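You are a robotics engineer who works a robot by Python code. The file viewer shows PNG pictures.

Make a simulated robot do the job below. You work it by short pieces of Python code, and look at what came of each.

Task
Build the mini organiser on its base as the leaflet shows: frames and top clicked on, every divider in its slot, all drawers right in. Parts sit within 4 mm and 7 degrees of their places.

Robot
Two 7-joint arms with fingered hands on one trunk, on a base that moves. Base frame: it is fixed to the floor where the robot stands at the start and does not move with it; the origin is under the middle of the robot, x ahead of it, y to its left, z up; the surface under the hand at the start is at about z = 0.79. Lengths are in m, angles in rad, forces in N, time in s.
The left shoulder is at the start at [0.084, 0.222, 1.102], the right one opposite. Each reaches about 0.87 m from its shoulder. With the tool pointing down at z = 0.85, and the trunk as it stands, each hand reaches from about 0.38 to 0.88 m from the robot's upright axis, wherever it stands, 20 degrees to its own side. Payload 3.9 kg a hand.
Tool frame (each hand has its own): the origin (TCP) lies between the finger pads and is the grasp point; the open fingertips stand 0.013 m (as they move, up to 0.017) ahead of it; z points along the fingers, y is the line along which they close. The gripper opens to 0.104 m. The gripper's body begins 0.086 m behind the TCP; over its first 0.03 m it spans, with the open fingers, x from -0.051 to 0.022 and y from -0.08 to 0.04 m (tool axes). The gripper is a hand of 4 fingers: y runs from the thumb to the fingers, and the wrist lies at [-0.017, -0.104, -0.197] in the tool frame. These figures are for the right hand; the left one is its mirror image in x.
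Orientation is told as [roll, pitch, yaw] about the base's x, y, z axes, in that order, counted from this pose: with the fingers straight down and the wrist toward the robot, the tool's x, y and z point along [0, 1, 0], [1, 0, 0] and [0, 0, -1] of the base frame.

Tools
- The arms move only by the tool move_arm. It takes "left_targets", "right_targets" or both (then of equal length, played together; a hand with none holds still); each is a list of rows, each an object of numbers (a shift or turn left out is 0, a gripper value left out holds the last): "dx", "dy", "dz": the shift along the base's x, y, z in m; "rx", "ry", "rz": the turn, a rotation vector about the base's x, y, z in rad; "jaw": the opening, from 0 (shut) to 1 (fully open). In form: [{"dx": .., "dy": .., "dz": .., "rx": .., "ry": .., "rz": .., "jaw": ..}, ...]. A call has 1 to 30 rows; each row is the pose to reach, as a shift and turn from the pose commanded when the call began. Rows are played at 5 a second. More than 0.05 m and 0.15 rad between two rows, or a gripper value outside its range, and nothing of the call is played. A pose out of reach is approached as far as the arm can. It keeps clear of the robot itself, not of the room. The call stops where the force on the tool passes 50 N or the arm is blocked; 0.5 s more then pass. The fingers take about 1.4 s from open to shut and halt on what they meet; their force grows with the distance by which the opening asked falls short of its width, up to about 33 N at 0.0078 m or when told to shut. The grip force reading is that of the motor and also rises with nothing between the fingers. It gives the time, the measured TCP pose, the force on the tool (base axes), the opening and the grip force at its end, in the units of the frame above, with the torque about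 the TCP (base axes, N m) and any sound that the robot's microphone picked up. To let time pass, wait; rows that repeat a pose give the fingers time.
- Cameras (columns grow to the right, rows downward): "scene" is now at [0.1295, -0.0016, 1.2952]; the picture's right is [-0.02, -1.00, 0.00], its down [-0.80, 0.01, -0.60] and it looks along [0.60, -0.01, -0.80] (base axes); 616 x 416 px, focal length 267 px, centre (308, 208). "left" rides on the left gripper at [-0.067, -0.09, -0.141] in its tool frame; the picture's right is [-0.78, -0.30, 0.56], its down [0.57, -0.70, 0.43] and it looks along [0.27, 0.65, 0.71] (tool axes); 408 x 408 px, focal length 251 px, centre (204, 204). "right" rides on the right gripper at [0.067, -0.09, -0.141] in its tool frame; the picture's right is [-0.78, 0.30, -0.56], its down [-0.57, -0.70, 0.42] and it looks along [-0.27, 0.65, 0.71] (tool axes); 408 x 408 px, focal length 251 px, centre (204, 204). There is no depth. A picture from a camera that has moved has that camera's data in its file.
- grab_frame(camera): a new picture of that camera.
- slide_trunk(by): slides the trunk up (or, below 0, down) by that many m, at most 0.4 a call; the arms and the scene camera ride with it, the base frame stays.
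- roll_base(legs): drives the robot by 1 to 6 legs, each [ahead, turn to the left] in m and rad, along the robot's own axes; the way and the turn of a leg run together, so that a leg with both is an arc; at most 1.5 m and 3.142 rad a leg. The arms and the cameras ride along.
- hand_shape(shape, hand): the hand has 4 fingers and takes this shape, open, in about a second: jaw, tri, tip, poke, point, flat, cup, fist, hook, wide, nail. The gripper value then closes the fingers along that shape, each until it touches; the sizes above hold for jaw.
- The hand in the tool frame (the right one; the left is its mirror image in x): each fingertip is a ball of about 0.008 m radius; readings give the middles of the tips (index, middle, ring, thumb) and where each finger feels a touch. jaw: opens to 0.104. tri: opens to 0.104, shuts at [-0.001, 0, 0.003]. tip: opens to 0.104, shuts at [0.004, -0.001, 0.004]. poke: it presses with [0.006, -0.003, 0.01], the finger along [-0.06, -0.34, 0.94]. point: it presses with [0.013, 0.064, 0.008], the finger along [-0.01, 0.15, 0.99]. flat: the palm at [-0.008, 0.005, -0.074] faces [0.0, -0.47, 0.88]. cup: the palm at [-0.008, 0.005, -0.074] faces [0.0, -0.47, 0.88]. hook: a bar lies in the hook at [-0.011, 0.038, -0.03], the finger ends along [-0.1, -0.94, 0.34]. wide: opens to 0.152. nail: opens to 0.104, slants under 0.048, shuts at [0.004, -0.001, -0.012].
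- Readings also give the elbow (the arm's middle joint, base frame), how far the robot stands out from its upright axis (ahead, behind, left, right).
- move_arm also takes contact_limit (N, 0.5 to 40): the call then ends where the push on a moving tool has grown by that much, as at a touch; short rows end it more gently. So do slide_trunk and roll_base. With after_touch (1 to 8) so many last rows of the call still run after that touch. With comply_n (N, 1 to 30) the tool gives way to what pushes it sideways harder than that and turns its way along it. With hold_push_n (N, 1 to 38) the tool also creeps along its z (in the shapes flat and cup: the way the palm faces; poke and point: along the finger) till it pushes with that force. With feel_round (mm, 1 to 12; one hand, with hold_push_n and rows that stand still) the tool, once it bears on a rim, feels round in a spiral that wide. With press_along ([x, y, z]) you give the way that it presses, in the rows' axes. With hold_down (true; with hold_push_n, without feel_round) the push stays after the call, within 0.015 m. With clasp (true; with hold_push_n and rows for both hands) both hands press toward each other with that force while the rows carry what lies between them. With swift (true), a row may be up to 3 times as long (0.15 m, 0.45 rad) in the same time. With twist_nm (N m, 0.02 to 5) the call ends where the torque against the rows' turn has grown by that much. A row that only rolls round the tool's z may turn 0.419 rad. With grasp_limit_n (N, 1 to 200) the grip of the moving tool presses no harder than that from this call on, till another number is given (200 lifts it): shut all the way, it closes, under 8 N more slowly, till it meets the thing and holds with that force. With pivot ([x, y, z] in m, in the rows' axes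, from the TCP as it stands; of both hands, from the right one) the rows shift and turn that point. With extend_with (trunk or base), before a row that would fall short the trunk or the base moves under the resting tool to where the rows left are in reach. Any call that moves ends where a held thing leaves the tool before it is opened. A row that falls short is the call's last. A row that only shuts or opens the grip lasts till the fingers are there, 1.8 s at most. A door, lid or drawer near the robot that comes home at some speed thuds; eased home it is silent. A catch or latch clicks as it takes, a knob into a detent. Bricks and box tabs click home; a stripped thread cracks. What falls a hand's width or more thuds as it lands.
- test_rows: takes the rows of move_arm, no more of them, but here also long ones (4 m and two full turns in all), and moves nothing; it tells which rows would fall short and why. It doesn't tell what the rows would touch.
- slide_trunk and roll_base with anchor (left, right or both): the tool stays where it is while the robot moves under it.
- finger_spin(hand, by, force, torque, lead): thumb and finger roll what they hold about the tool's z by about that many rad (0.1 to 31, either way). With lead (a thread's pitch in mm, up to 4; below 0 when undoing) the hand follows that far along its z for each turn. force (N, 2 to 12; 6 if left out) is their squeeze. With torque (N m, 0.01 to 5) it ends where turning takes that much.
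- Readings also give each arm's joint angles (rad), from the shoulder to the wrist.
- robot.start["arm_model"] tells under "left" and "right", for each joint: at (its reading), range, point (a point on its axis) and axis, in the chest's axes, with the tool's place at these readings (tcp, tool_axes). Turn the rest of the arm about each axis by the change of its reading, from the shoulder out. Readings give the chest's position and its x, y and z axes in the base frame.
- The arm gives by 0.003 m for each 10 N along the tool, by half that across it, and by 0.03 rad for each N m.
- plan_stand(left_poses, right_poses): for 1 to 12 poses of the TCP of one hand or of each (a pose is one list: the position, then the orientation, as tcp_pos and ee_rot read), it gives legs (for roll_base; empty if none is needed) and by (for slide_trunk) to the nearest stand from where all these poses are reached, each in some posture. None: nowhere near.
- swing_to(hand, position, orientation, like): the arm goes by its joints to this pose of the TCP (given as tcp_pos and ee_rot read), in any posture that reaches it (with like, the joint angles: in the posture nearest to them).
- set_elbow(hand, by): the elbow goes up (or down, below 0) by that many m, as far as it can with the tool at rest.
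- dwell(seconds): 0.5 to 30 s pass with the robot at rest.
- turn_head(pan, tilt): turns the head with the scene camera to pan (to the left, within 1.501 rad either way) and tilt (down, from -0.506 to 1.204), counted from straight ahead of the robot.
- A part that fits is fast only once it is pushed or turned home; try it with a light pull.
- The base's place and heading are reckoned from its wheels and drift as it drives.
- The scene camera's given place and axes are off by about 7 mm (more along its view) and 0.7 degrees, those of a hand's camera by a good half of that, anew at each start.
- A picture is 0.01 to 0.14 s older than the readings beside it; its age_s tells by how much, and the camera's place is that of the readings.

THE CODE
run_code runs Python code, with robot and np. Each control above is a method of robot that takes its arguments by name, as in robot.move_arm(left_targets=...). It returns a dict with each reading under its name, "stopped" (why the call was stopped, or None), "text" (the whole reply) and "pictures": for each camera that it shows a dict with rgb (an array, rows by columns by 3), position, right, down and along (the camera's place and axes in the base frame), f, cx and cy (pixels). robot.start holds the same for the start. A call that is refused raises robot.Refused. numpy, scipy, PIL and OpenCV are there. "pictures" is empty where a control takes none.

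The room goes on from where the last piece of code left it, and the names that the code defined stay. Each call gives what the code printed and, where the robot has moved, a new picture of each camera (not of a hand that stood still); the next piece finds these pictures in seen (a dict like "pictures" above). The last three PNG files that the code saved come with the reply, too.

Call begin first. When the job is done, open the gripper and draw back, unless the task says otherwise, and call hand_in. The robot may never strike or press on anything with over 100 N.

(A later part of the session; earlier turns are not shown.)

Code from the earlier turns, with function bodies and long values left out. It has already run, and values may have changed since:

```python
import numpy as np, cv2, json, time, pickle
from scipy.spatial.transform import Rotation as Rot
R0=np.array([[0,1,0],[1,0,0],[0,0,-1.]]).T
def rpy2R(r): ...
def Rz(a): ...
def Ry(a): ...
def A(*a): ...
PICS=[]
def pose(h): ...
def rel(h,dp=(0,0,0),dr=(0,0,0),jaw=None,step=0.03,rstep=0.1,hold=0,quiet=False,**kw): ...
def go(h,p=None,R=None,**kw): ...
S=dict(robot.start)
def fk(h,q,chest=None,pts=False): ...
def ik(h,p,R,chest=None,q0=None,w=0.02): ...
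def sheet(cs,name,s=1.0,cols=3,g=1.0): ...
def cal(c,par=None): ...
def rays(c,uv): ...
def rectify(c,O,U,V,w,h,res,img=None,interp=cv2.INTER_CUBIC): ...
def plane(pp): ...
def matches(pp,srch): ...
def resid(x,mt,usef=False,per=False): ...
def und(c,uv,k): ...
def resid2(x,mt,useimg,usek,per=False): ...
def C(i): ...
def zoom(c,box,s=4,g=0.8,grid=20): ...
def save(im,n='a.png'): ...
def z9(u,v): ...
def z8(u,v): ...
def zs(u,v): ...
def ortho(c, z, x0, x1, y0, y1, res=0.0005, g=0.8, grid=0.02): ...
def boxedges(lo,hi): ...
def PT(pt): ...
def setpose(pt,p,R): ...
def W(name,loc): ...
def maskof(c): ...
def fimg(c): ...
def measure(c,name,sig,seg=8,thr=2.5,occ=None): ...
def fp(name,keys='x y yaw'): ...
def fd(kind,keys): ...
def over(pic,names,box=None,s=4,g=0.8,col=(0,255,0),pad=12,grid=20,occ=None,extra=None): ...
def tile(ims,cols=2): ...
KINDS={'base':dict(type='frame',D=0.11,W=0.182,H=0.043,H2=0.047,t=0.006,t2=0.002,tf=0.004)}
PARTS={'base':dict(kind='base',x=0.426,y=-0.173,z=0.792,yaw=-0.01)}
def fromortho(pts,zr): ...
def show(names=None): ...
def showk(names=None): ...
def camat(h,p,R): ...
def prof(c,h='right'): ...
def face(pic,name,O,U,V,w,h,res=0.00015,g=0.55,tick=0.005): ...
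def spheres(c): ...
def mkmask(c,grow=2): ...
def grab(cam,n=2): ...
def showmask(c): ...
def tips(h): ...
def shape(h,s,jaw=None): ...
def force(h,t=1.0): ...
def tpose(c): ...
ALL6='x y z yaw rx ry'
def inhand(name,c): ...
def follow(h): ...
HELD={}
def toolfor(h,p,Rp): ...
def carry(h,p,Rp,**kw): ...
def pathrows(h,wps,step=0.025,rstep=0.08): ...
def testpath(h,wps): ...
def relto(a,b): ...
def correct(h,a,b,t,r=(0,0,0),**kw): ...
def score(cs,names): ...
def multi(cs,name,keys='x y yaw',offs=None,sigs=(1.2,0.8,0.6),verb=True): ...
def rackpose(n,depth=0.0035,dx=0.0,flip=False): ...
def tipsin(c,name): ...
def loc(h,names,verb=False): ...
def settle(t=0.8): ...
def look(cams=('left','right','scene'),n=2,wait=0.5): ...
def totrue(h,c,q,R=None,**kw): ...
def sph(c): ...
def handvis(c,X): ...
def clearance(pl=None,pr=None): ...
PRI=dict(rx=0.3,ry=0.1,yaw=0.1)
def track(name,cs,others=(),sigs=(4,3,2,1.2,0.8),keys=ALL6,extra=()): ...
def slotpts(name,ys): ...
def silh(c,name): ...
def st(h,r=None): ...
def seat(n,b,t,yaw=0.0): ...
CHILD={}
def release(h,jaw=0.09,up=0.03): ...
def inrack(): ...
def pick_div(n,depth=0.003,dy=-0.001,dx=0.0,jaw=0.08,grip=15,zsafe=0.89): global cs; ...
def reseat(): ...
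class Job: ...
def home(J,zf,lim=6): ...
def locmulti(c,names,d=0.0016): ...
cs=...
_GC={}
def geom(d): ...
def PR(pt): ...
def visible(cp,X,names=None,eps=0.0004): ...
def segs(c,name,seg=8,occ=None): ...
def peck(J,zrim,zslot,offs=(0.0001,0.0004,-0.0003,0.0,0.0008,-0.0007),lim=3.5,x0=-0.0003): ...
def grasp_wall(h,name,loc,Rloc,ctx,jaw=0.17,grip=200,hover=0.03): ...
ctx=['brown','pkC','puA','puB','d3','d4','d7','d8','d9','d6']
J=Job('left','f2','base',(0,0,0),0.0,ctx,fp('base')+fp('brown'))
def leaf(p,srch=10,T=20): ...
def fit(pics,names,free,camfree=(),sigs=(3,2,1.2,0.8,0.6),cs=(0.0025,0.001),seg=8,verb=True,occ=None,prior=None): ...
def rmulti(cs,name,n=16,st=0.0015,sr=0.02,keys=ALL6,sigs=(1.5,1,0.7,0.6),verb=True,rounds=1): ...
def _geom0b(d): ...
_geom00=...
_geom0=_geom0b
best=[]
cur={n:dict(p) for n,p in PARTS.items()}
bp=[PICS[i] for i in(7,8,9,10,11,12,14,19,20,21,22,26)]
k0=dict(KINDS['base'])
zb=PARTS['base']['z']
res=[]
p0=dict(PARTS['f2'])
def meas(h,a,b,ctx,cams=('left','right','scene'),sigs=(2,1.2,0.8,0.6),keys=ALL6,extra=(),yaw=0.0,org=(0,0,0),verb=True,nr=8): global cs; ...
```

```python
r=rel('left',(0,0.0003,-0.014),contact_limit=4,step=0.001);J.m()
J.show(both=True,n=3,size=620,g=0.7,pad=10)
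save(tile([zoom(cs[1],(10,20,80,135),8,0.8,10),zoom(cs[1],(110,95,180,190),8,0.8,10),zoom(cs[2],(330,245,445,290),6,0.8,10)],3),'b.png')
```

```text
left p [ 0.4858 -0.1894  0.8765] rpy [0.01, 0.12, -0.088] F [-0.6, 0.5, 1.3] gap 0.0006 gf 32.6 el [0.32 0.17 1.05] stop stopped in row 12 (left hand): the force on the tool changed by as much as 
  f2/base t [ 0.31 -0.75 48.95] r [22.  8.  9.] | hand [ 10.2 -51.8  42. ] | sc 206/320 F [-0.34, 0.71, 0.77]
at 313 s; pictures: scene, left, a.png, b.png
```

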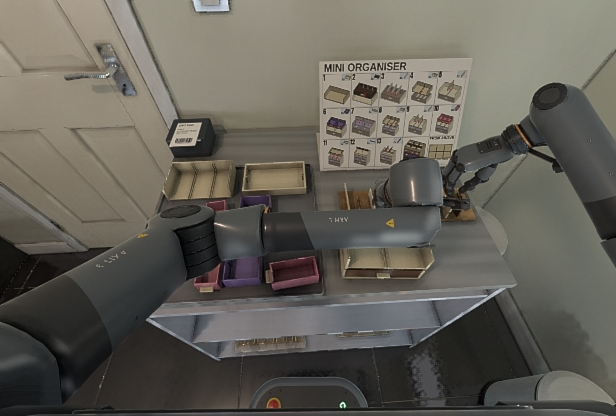

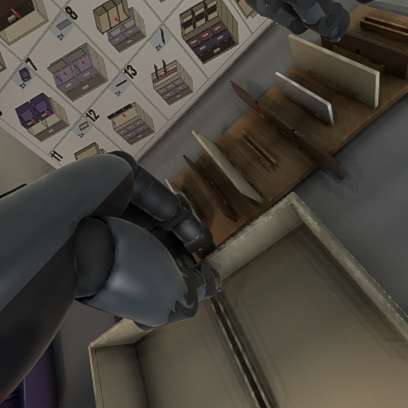

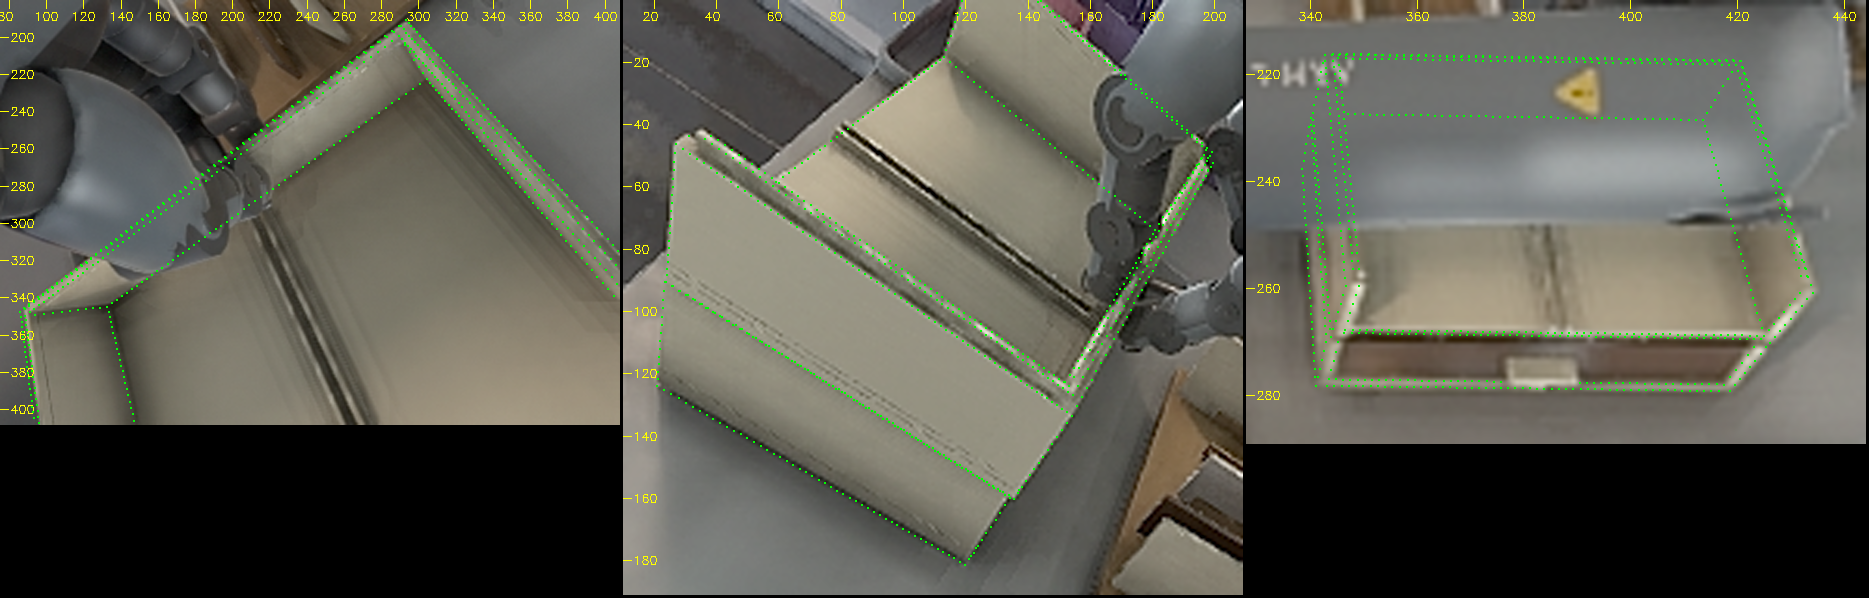

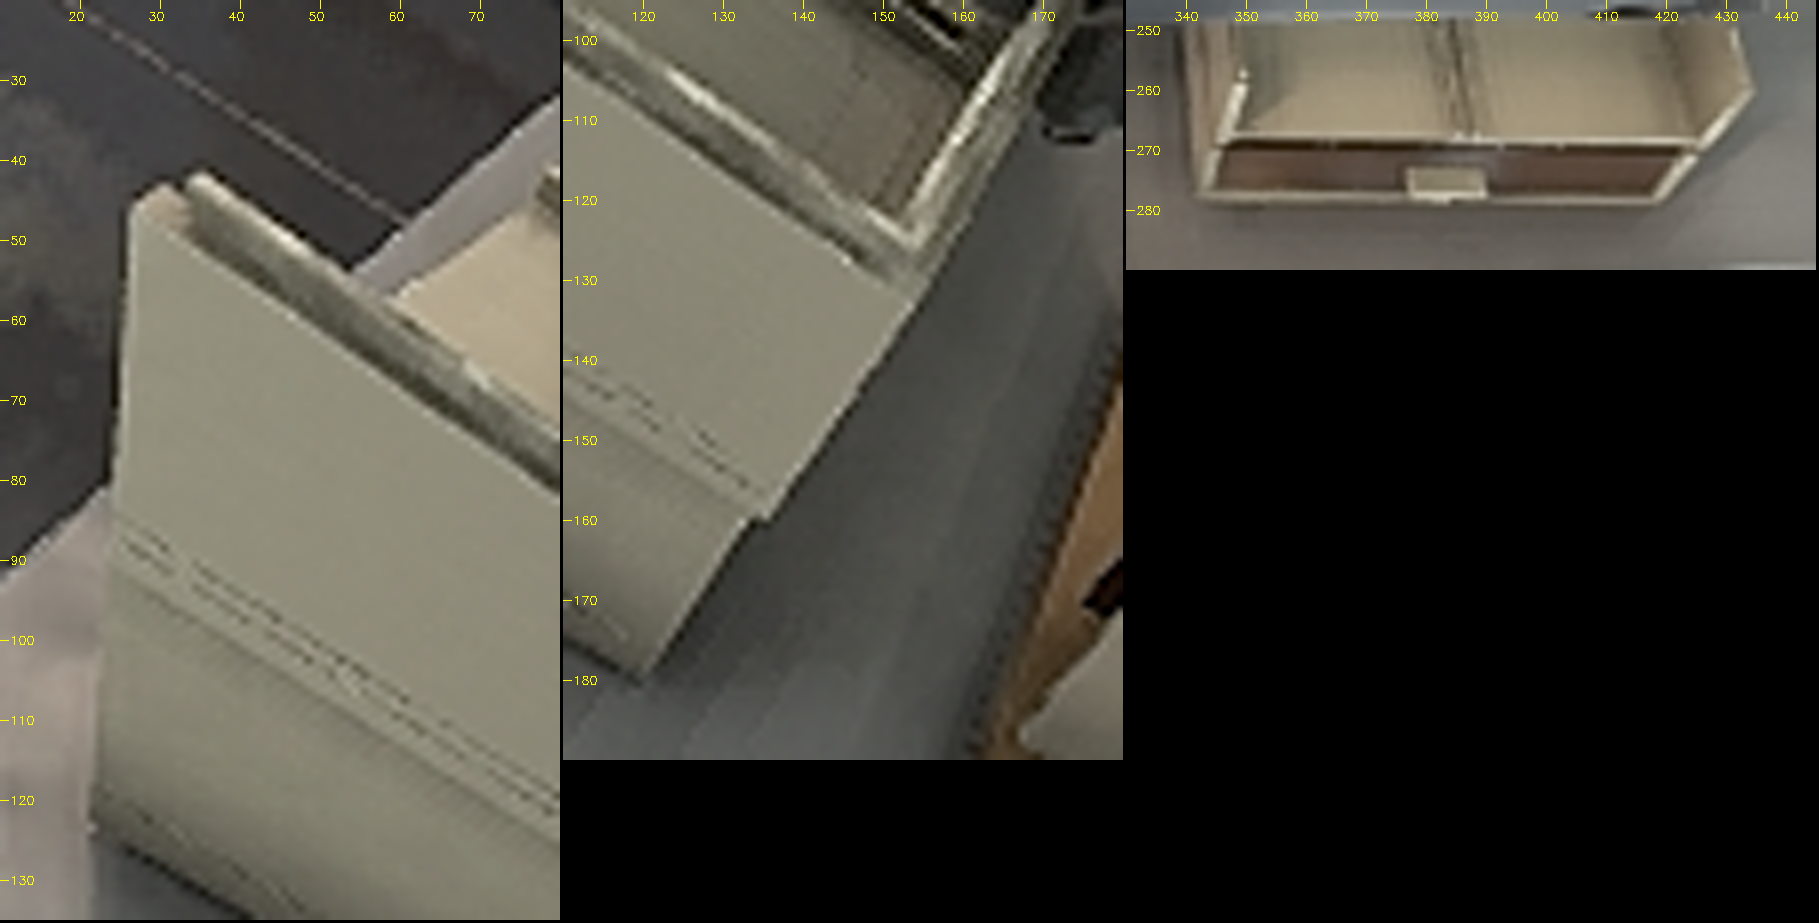

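```python
r=rel('left',(0,0,0.0015),quiet=True);J.m()
J.to((0,0.0004,0.051),(0.015,0,0));J.m()
r=rel('left',(0,0,-0.008),contact_limit=4,step=0.001);J.m()
save(tile([zoom(cs[1],(10,20,80,135),8,0.8,10),zoom(cs[1],(110,95,180,190),8,0.8,10),zoom(cs[2],(330,245,445,290),6,0.8,10)],3),'b.png')
```

```text
f2/base t [ 1.41  0.03 49.89] r [13. -1.  7.] | hand [  9.9 -51.1  42.9] | sc 187/314 F [0.1, 0.36, -1.49]
  f2/base t [-0.02 -0.07 50.32] r [ 9.  0. -0.] | hand [  9.8 -51.5  42.6] | sc 193/320 F [-0.03, -0.29, -1.55]
left p [ 0.4833 -0.1902  0.8765] rpy [0.009, 0.117, -0.096] F [0.7, -0.1, 0.2] gap 0.0006 gf 32.5 el [0.33 0.17 1.05] stop stopped in row 6 (left hand): the force on the tool changed by as much as w
  f2/base t [-0.78 -0.06 48.91] r [22. -1.  1.] | hand [ 10.1 -51.6  42.3] | sc 193/316 F [0.26, -0.25, -0.09]
at 317 s; pictures: scene, b.png
```

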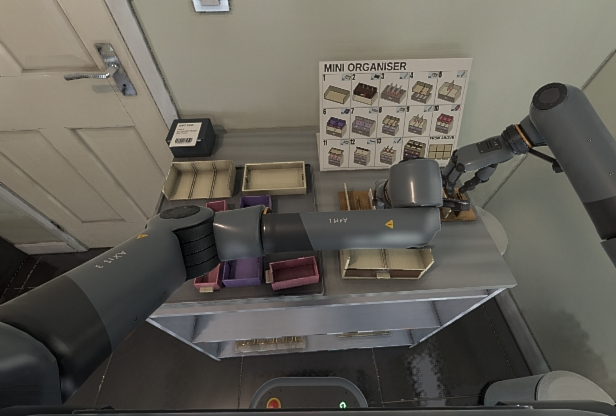

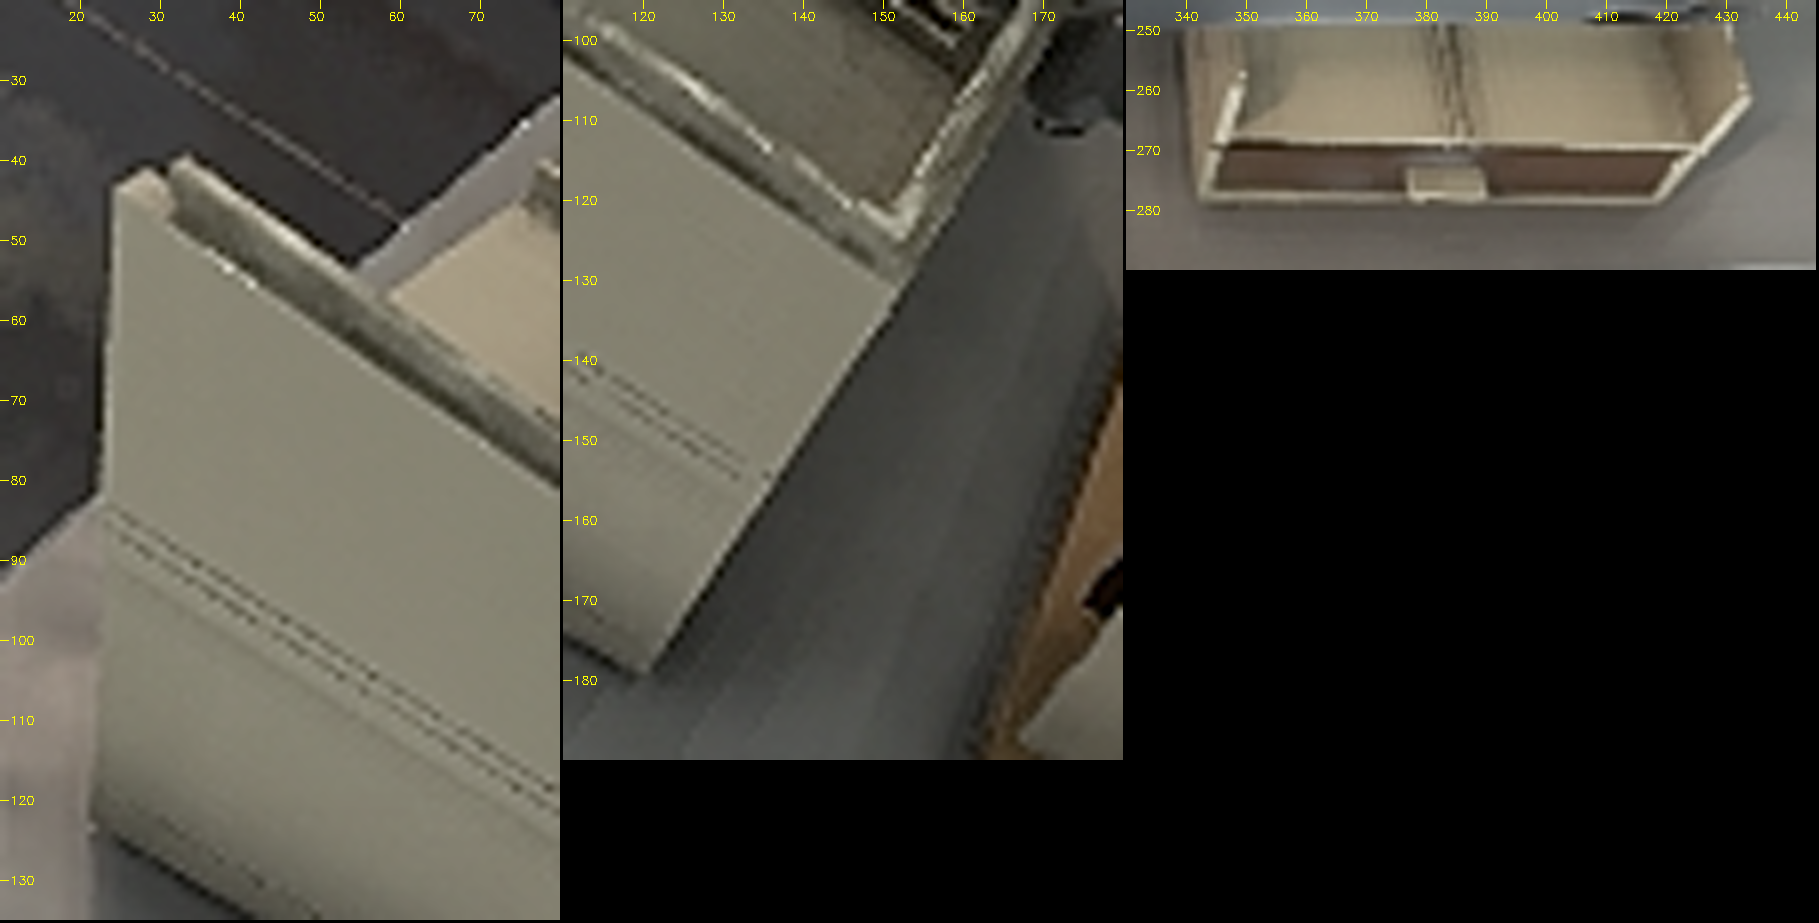

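```python
r=rel('left',(0.001,0.0013,0),quiet=True);J.m();show(['base'])
r=rel('left',(0,0,-0.005),contact_limit=4,step=0.001);J.m();show(['base'])
save(tile([zoom(cs[1],(10,20,80,135),8,0.8,10),zoom(cs[1],(110,95,180,190),8,0.8,10),zoom(cs[2],(330,245,445,290),6,0.8,10)],3),'b.png')
```

```text
f2/base t [-0.46  1.34 48.94] r [11.  1.  1.] | hand [  9.8 -51.5  42.5] | sc 190/313 F [0.09, -0.56, -1.56]
base x=430.3 y=-172.9 z=790.4 yaw=-23.6
left p [ 0.4847 -0.1886  0.8759] rpy [0.008, 0.119, -0.096] F [-0.8, 0.1, -0.3] gap 0.0006 gf 32.9 el [0.33 0.17 1.05] stop stopped in row 4 (left hand): the force on the tool changed by as much as w
  f2/base t [-0.35  1.35 48.95] r [14.  2.  1.] | hand [ 10.  -51.8  42.2] | sc 190/312 F [-0.17, 0.13, -1.07]
base x=430.3 y=-173.0 z=790.4 yaw=-23.6
at 320 s; pictures: scene, b.png
```

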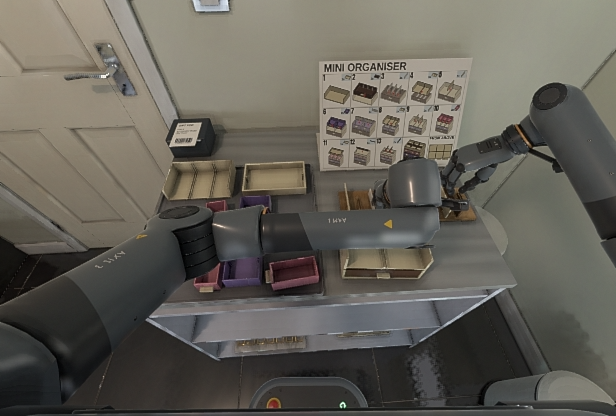

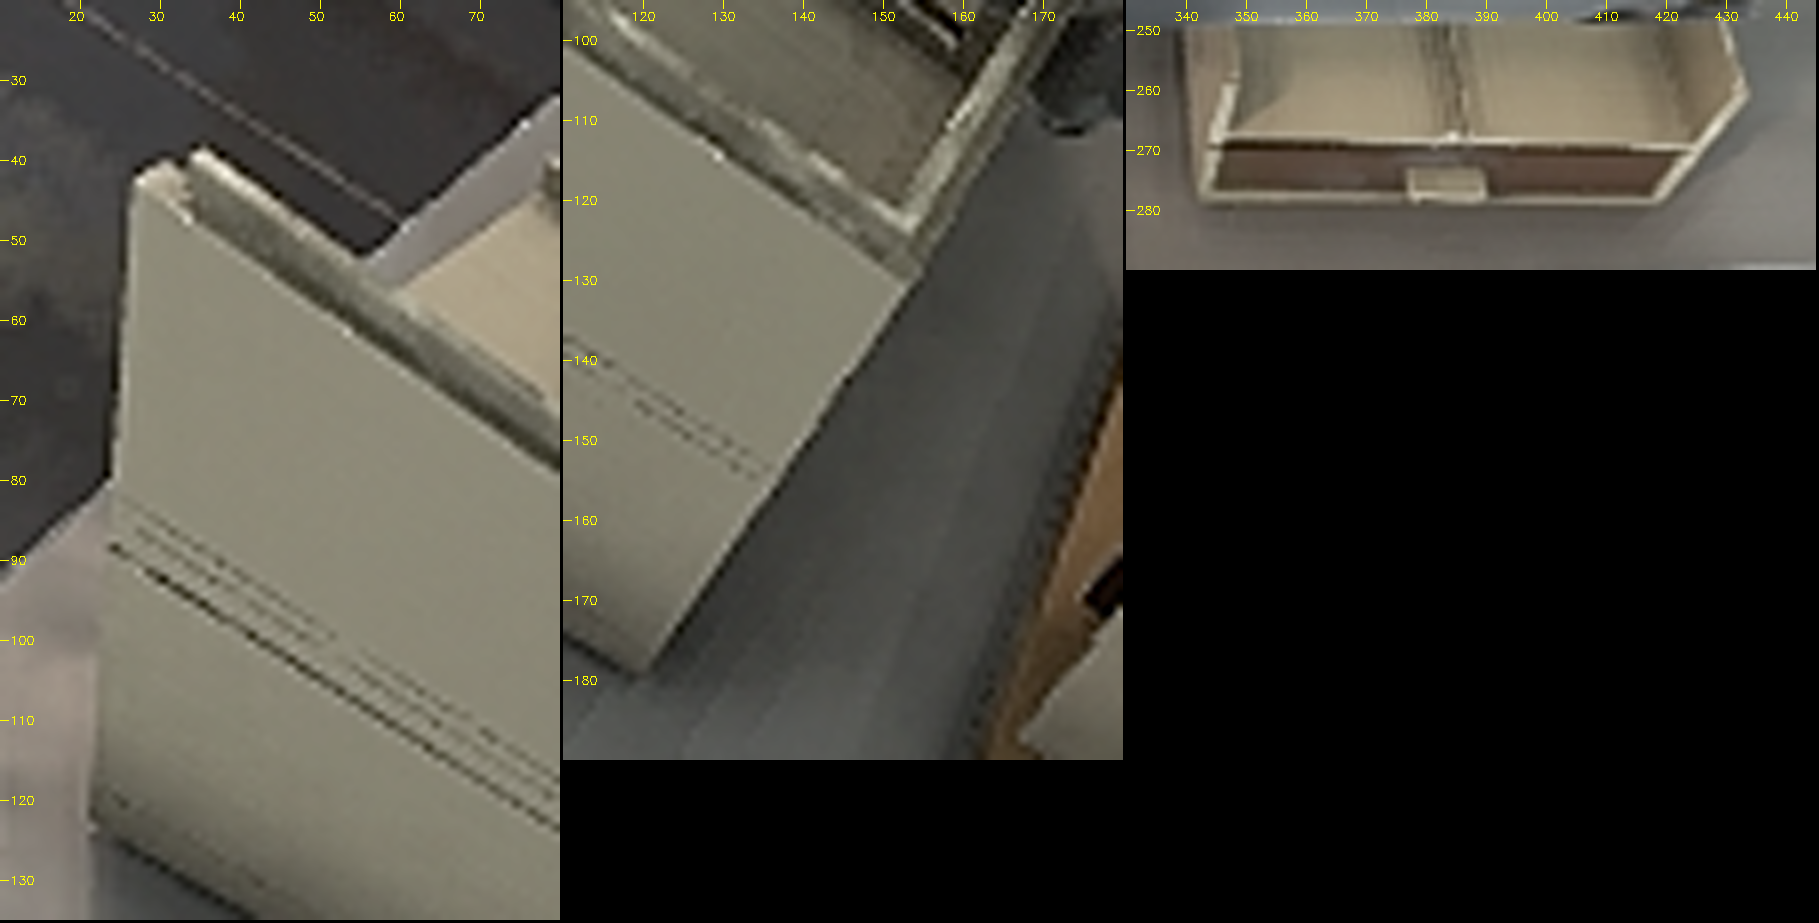

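```python
J.to((-0.0002,0.0004,0.0492),(0.005,0,0));J.m()
r=rel('left',(0,0,-0.010),contact_limit=12,step=0.001);print(r['text'].split('\n')[:3]);J.m();show(['base'])
save(tile([zoom(cs[1],(10,20,80,135),8,0.8,10),zoom(cs[1],(110,95,180,190),8,0.8,10),zoom(cs[2],(330,245,445,290),6,0.8,10)],3),'b.png')
```

```text
f2/base t [ 0.1   1.19 49.31] r [15.  2. -3.] | hand [ 10.5 -51.9  42. ] | sc 192/315 F [-0.3, 0.36, -1.32]
left p [ 0.485  -0.1896  0.8758] rpy [-0.001, 0.115, -0.098] F [1.7, 0.0, 1.3] gap 0.0008 gf 32.6 el [0.33 0.17 1.05] stop stopped in row 8 (left hand): the force on the tool changed by as much as w
['clock: 323.4', 'left_tcp_pos: [0.485, -0.1896, 0.8758]', 'left_ee_rot: [-0.001, 0.115, -0.098]']
  f2/base t [ 0.12  1.66 48.86] r [16.  6. -3.] | hand [ 10.6 -51.9  41.8] | sc 187/317 F [0.56, 0.55, 1.98]
base x=430.3 y=-173.3 z=790.4 yaw=-23.9
at 324 s; pictures: scene, b.png
```

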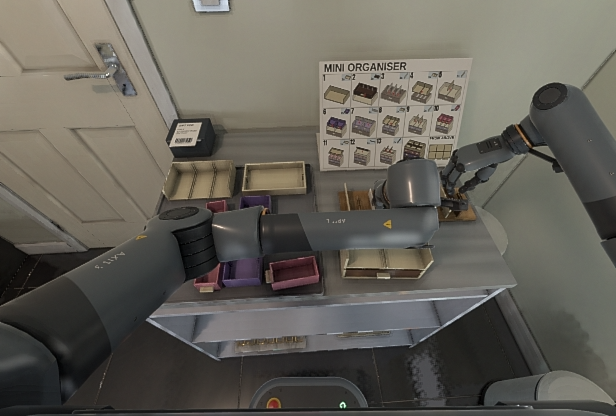

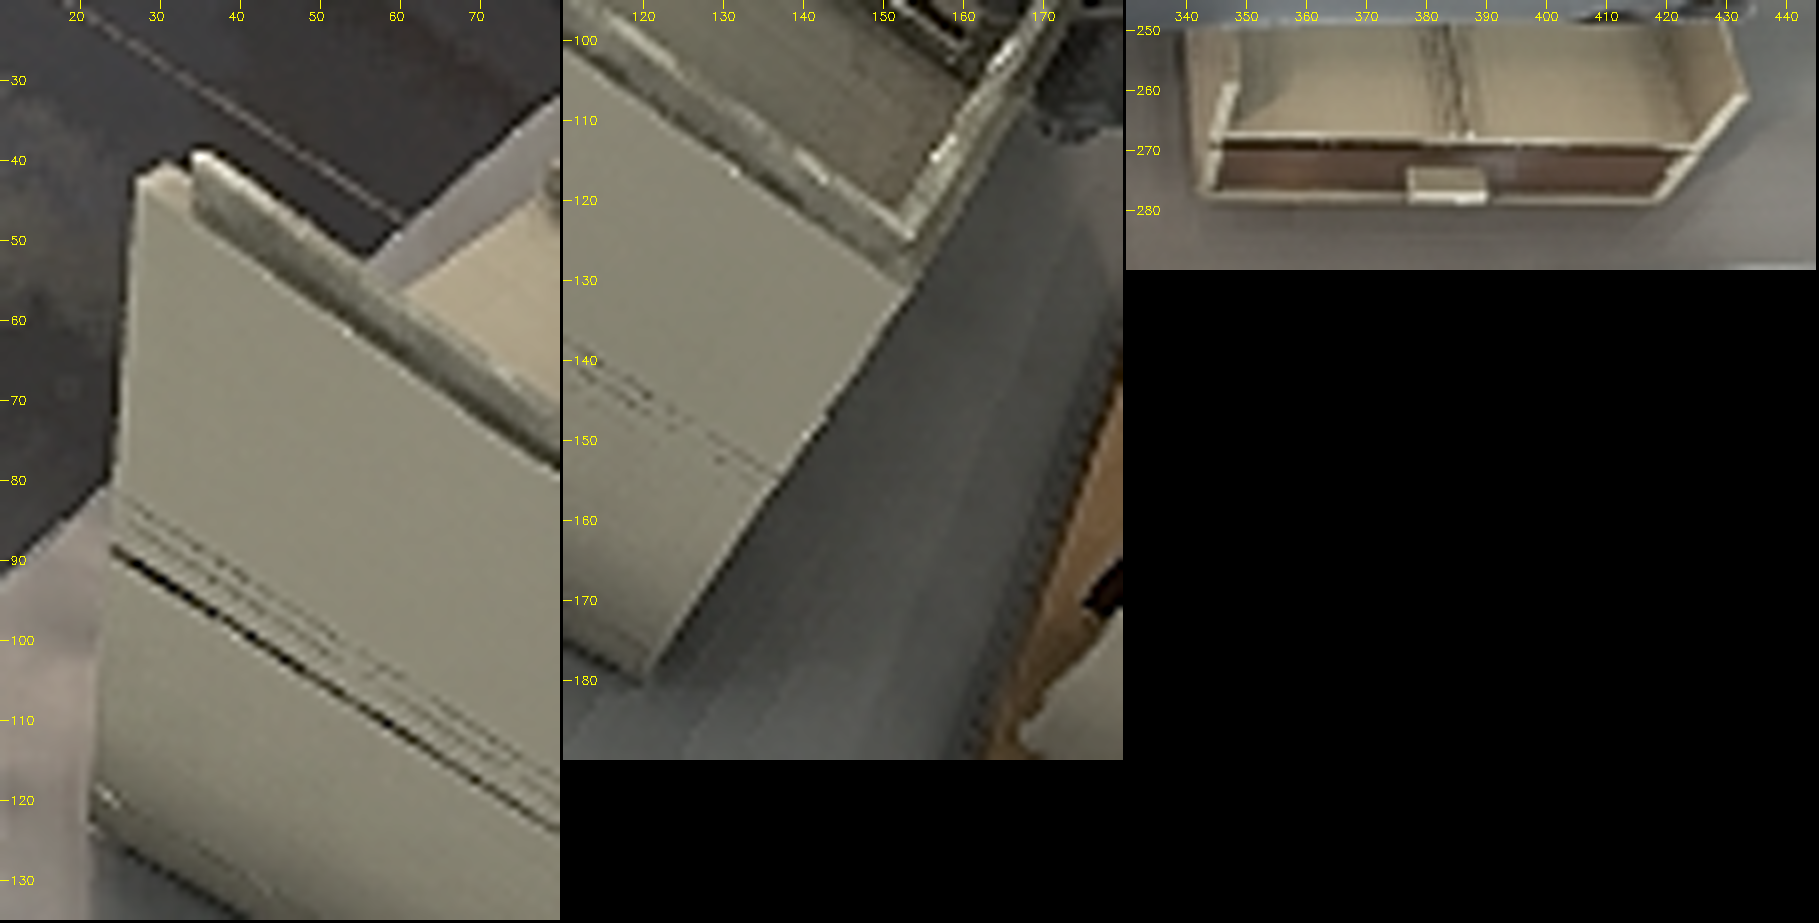

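```python
rel('left',(0,0,0.0005),quiet=True)
r=rel('left',jaw=0.16,hold=1);HELD.pop('left',None)
rel('left',(0,0,0.045),step=0.008,quiet=True)
go('left',A(0.50,-0.06,0.93),rpy2R([0,0,-0.6]),quiet=True)
go('left',A(0.49,0.0,0.865),rpy2R([0.35,0,-1.0]),quiet=True)
def obs(name,b,ctx,cams=('left','right','scene'),keys=ALL6,extra=(),nr=10,org=(0,0,0)):
    global cs
    cs=look(cams);cf=[c['id'] for c in cs if c['cam']!='scene']
    for c in cs:
        if c['cam']!='scene': locmulti(c,[b]+list(ctx))
    if len(extra): fit(cs,[b]+list(ctx),list(extra),camfree=cf,sigs=(1.5,1.0,0.7,0.6),verb=False,prior=dict(x=0.002,y=0.002,yaw=0.02));reseat()
    fit(cs,[name],fp(name,keys),sigs=(2,1.2,0.8),prior=PRI,verb=False)
    rmulti(cs,name,n=nr,st=0.001,sr=0.015,keys=keys,verb=False);print('  sc',round(score(cs,[name])));return relto(name,b)
obs('f2','base',ctx,extra=fp('base')+fp('brown'))
save(tile([over(c,['f2','base'],s=620,g=0.7) for c in cs],3))
save(zoom(cs[0],(200,60,408,260),6,0.7),'b.png')
```

```text
left p [ 0.4843 -0.1896  0.8758] rpy [-0.001, 0.117, -0.099] F [0.9, 0.4, -0.5] gap 0.0184 gf 0.1 el [0.33 0.18 1.05] stop None
  sc 229
  f2 in base: t [-0.88  0.53 47.09] r [-4.7 -2.9 -3. ]
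at 331 s; pictures: scene, left, a.png, b.png
```

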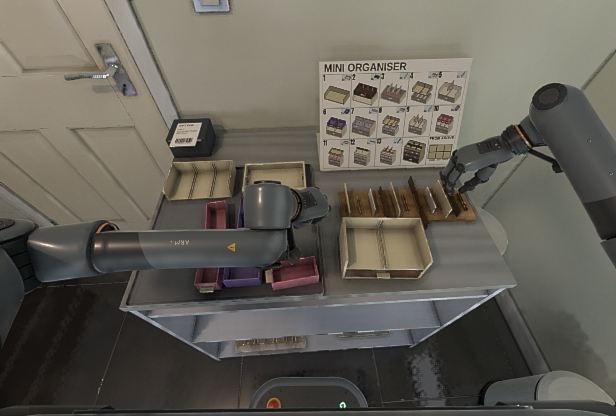

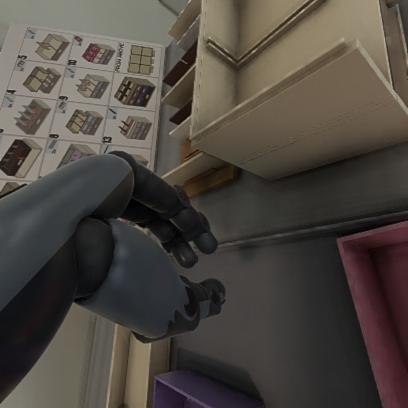

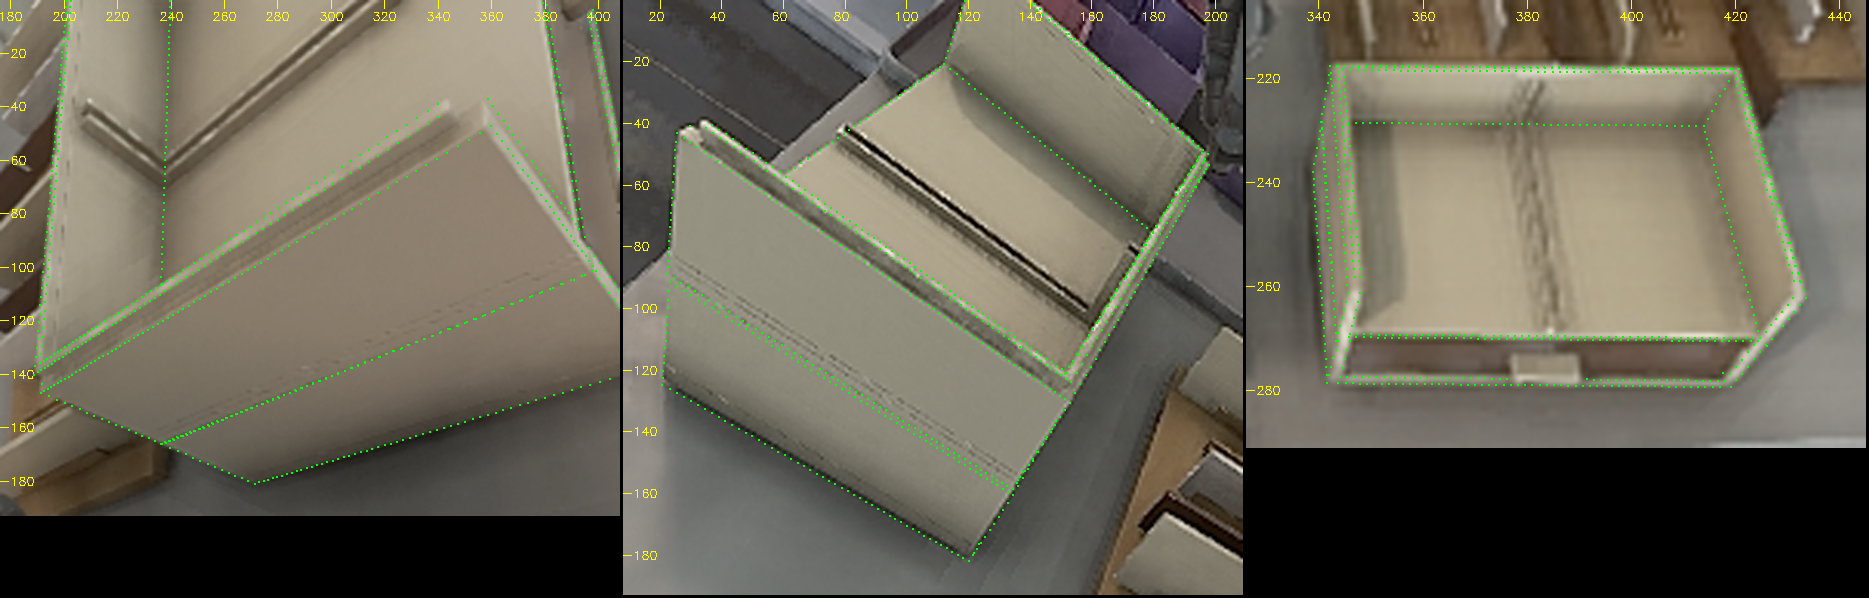

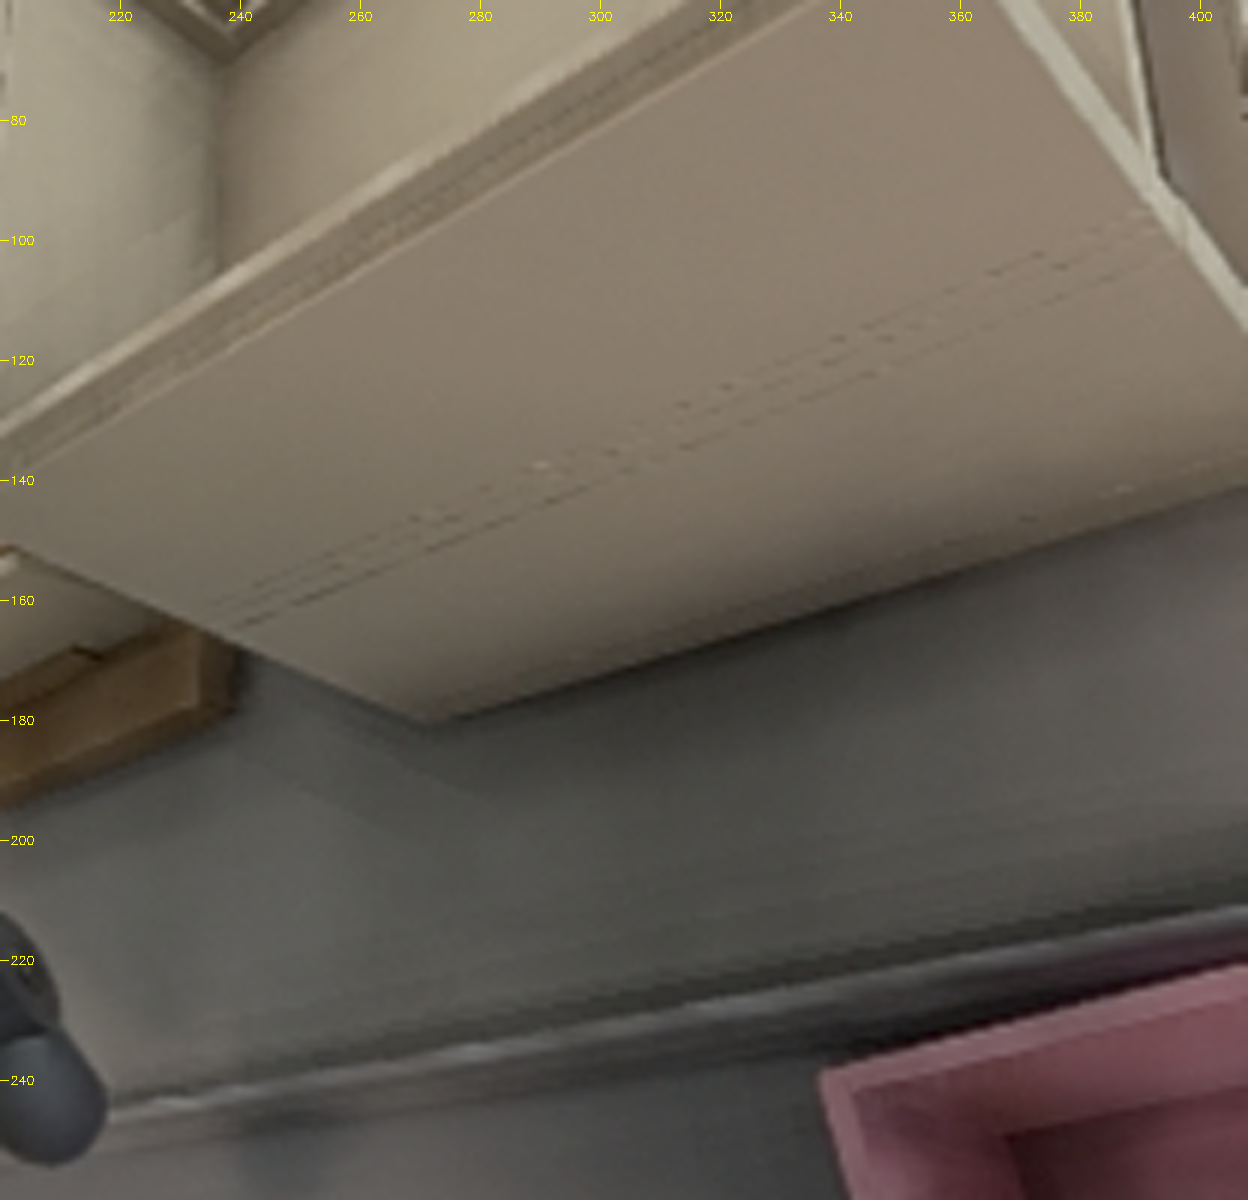

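```python
print([(k,v) for k,v in S.items() if not k.startswith(('left','right')) and k not in('pictures','text','arm_model')])
SEENK=set(S.keys())
def note(r):
    global S
    S=dict(S,**{k:v for k,v in r.items() if k!='pictures'})
    for l in r['text'].split('\n'):
        if any(w in l.lower() for w in('sound','click','thud','heard','microphone','crack','snap')): print('   SOUND>>',r.get('clock'),l)
    return r
# refit the seated frame's profile with three good views
res=[];p0=dict(PARTS['f2']);k0=dict(KINDS['f2'])
for dz in(0,-0.0015,-0.003):
  for dH in(0,0.001,-0.001):
    PARTS['f2'].update(p0);KINDS['f2'].update(k0);PARTS['f2']['z']+=dz
    for k in('H','H2','tf','zf'): KINDS['f2'][k]-=dz
    KINDS['f2']['H']+=dH;KINDS['f2']['H2']+=dH
    fit(cs,['f2'],fp('f2',ALL6)+fd('f2','D W H H2 t tf t2'),sigs=(1,0.7,0.6),prior=PRI);res.append((score(cs,['f2']),dict(PARTS['f2']),dict(KINDS['f2'])));print(res[-1][0])
res.sort(key=lambda a:-a[0]);PARTS['f2'].update(res[0][1]);KINDS['f2'].update(res[0][2]);relto('f2','base')
```

```text
[('stopped', None), ('clock', 331.3), ('trunk travel left (down, up)', [-0.649, 0.291]), ('robot x, y, heading', [0.0025, 0.0022, 0.0]), ('stands out', [0.605, 0.235, 0.457, 0.523]), ('chest position', [0.0001, 0.0002, 1.1964]), ('chest axes', [[1.0, 0.0, -0.0001], [0.0, 1.0, 0.0], [0.0001, 0.0, 1.0]]), ('head pan, tilt', [0.0, 0.92]), ('stopped in row 4 (left hand)', "the force on the tool changed by as much as was asked; the commanded pose now lies on the row's line, as far along as the tool got"), ('stopped in row 7 (right hand)', "the force on the tool changed by as much as was asked; the commanded pose now lies on the row's line, as far along as the tool got"), ('stopped in row 14 (right hand)', "the force on the tool changed by as much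 as was asked; the commanded pose now lies on the row's line, as far along as the tool got"), ('stopped in row 15 (right hand)', "the force on the tool changed by as much as was asked; the commanded pose now lies on the row's line, as far along as the tool got"), ('stopped in row 12 (left hand)', "the force on the tool changed by as much as was asked; the commanded pose now lies on the row's line, as far along as the tool got"), ('stopped in row 6 (left hand)', "the force on the tool changed by as much as was asked; the commanded pose now lies on the row's line, as far along as the tool got"), ('stopped in row 8 (left hand)', "the force on the tool changed by as much as was asked; the commanded pose now lies on the row's line, as far along as the tool got")]
segs 389 / 405 med |r| 0.21 x=429.1(0.1) y=-173.0(0.2) z=837.4(0.4) yaw=-22.2(1.3) rx=-1.9(1.5) ry=-1.8(1.9) D=110.4(0.2) W=181.9(0.4) H=46.5(0.3) H2=50.0(0.4) t=5.3(0.2) tf=7.0(0.4) t2=2.3(0.1)
235.96328039724455
segs 389 / 405 med |r| 0.17 x=429.0(0.1) y=-173.1(0.2) z=837.2(0.3) yaw=-22.1(1.3) rx=-1.6(1.5) ry=-1.5(1.9) D=110.3(0.2) W=181.5(0.4) H=47.0(0.3) H2=50.2(0.3) t=5.1(0.2) tf=7.1(0.4) t2=2.3(0.1)
249.81927944506378
segs 383 / 405 med |r| 0.20 x=429.1(0.1) y=-173.3(0.2) z=837.1(0.3) yaw=-21.5(1.3) rx=-4.2(1.5) ry=-2.6(2.0) D=110.3(0.2) W=181.4(0.4) H=46.4(0.3) H2=50.1(0.3) t=5.2(0.2) tf=7.4(0.4) t2=2.3(0.1)
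244.11640251127656
segs 383 / 405 med |r| 0.18 x=429.1(0.1) y=-173.2(0.2) z=837.1(0.4) yaw=-22.1(1.3) rx=-3.6(1.5) ry=-2.5(2.0) D=110.4(0.2) W=181.4(0.4) H=46.5(0.3) H2=50.1(0.4) t=5.3(0.2) tf=7.3(0.5) t2=2.3(0.1)
237.40018193354484
segs 379 / 405 med |r| 0.19 x=428.9(0.1) y=-173.2(0.2) z=836.7(0.3) yaw=-21.1(1.3) rx=-2.8(1.4) ry=-3.0(1.9) D=110.2(0.2) W=181.0(0.4) H=47.3(0.3) H2=50.6(0.3) t=4.9(0.2) tf=8.0(0.4) t2=2.3(0.1)
254.55246458197024
segs 379 / 405 med |r| 0.21 x=429.0(0.1) y=-173.4(0.2) z=836.7(0.3) yaw=-21.1(1.3) rx=-4.7(1.4) ry=-3.5(2.0) D=110.4(0.2) W=181.0(0.4) H=46.7(0.3) H2=50.5(0.3) t=5.1(0.2) tf=8.2(0.4) t2=2.3(0.1)
243.12381331332762
segs 349 / 389 med |r| 0.19 x=429.0(0.1) y=-173.3(0.2) z=834.5(0.6) yaw=-21.6(1.3) rx=-4.1(1.6) ry=-3.1(2.0) D=110.4(0.2) W=181.2(0.4) H=49.1(0.7) H2=52.7(0.7) t=5.2(0.2) tf=10.2(0.6) t2=2.3(0.1)
226.83891229055448
segs 359 / 389 med |r| 0.19 x=429.1(0.1) y=-172.7(0.2) z=833.2(0.6) yaw=-23.1(1.2) rx=1.0(1.6) ry=-0.1(1.9) D=110.3(0.2) W=182.0(0.4) H=51.3(0.6) H2=54.2(0.6) t=5.3(0.2) tf=10.6(0.6) t2=2.3(0.1)
234.1023894409961
segs 358 / 389 med |r| 0.23 x=429.0(0.1) y=-173.4(0.2) z=835.0(0.6) yaw=-21.1(1.4) rx=-5.0(1.6) ry=-4.0(2.0) D=110.4(0.2) W=181.0(0.4) H=48.4(0.6) H2=52.1(0.6) t=5.1(0.2) tf=9.8(0.6) t2=2.3(0.1)
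225.97677432539257
  f2 in base: t [-0.97  0.69 46.27] r [-2.8 -3.  -2.7]
at 331 s; pictures: none, as the robot has not moved
```

```python
KINDS['f3'].update(KINDS['f2']);KINDS['f2']['zf']=0.005;KINDS['f3']['zf']=0.005;PARTS['f3']['z']=0.7937
rel('left',(0,0,0.07),quiet=True)
shape('left','poke');print(S['left_fingertips'],S['left_finger_gap'])
def pokepose(h,X,R):
    tp=A(0.006 if h=='right' else -0.006,-0.003,0.01);return np.array(X)-R@tp
Rp=Rz(-1.0)@Ry(-0.3)@R0
X=W('f2',(0.003,0.014,0.008))
go('left',pokepose('left',X+A(0,0,0.085),Rp),Rp,quiet=True)
go('left',pokepose('left',X+A(0,0,0.012),Rp),Rp,step=0.015,contact_limit=5)
r=rel('left',(0,0,-0.02),step=0.002,contact_limit=3)
z0=pose('left')[0][2]
for F in(8,14):
    r=rel('left',(0,0,-0.012),step=0.001,contact_limit=F);r=settle(0.6);print(r['left_mean force'],(z0-pose('left')[0][2])*1000,S['left_fingertips'][0])
```

```text
[[-0.0057, -0.0063, 0.0013], [0.0104, -0.0029, -0.0396], [0.0297, -0.0073, -0.0503], [-0.0181, 0.0027, -0.0331]] 0.0003
left p [ 0.4373 -0.1557  0.8656] rpy [0.003, -0.303, -0.999] F [-0.5, 0.4, 0.2] gap 0.0003 gf 0.0 el [0.28 0.32 1.01] stop None
   SOUND>> 341.5 heard: snap
left p [ 0.4368 -0.1559  0.8535] rpy [0.003, -0.303, -0.999] F [-0.7, 1.2, 0.9] gap 0.0003 gf 0.0 el [0.27 0.32 1.  ] stop stopped in row 9 (left hand): the force on the tool changed by as much as w
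   >> heard: snap
left p [ 0.4368 -0.1546  0.8545] rpy [0.0, -0.309, -1.001] F [-0.1, 0.6, 2.1] gap 0.0003 gf 0.1 el [0.27 0.32 1.  ] stop stopped in row 6 (left hand): the force on the tool changed by as much as w
[-0.34, -0.02, 0.52] 0.7000000000000339 [-0.0072, -0.0009, 0.0027]
left p [ 0.4373 -0.1564  0.8524] rpy [-0.005, -0.305, -0.996] F [-0.8, 1.8, 0.4] gap 0.0003 gf 0.0 el [0.27 0.32 1.  ] stop stopped in row 9 (left hand): the force on the tool changed by as much as w
[-0.51, 0.0, 1.84] -0.49999999999994493 [-0.0083, 0.0143, 0.0068]
at 347 s; pictures: scene, left
```

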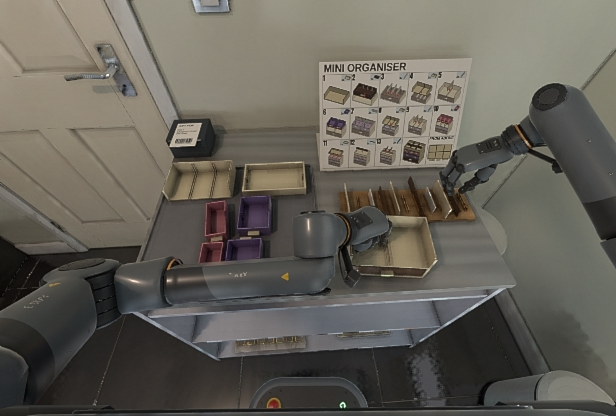

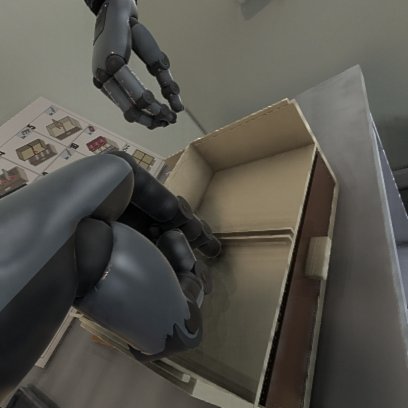

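```python
rel('left',(0,0,0.004),step=0.002);rel('left',(0,0,0.075),step=0.015,quiet=True)
shape('left','tri',0.17)
go('left',A(0.48,-0.03,0.92),rpy2R([0,0,-0.9]),quiet=True)
seat('f2','base',(0,0,0.0463));seat('brown','base',(-0.002,0.0003,0.007))
CHILD={k:CHILD[k] for k in('brown','f2','d2','d6','d11')}
cs=look()
STATIC=['pkC','puA','puB','d3','d4','d7','d8','d9','top']
for c in cs[:2]: locmulti(c,STATIC)
def findstack(cs,rng=0.02,ry=0.12,n=40,names=('base','f2','brown')):
    p0=dict(PARTS['base']);g=np.random.default_rng(1);out=[]
    big=names[1]
    for i in range(n):
        PARTS['base'].update(p0)
        if i: PARTS['base']['x']+=g.uniform(-rng,rng);PARTS['base']['y']+=g.uniform(-rng,rng);PARTS['base']['yaw']+=g.uniform(-ry,ry)
        reseat();fit(cs,[big],fp(big),sigs=(5,3,2,1.2,0.7),verb=False,prior=dict(yaw=0.2,x=0.03,y=0.03))
        out.append((score(cs,[big]),dict(PARTS[big])))
    out.sort(key=lambda a:-a[0]);print([round(o[0]) for o in out[:8]])
    for k in('x','y','yaw'): PARTS['base'][k]=out[0][1][k]
    reseat();show(['base'])
PARTS['base']['y']-=0.01
findstack(cs,0.012,0.08,30)
save(tile([over(c,['f2','base','brown'],s=620,g=0.7) for c in cs],3))
```

```text
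left p [ 0.4383 -0.1569  0.856 ] rpy [-0.003, -0.303, -0.995] F [-0.2, -0.6, 0.2] gap 0.0003 gf 0.1 el [0.27 0.32 1.  ] stop None
[262, 262, 261, 259, 254, 253, 253, 253]
base x=434.9 y=-182.9 z=790.4 yaw=-87.8
at 354 s; pictures: scene, left, a.png
```

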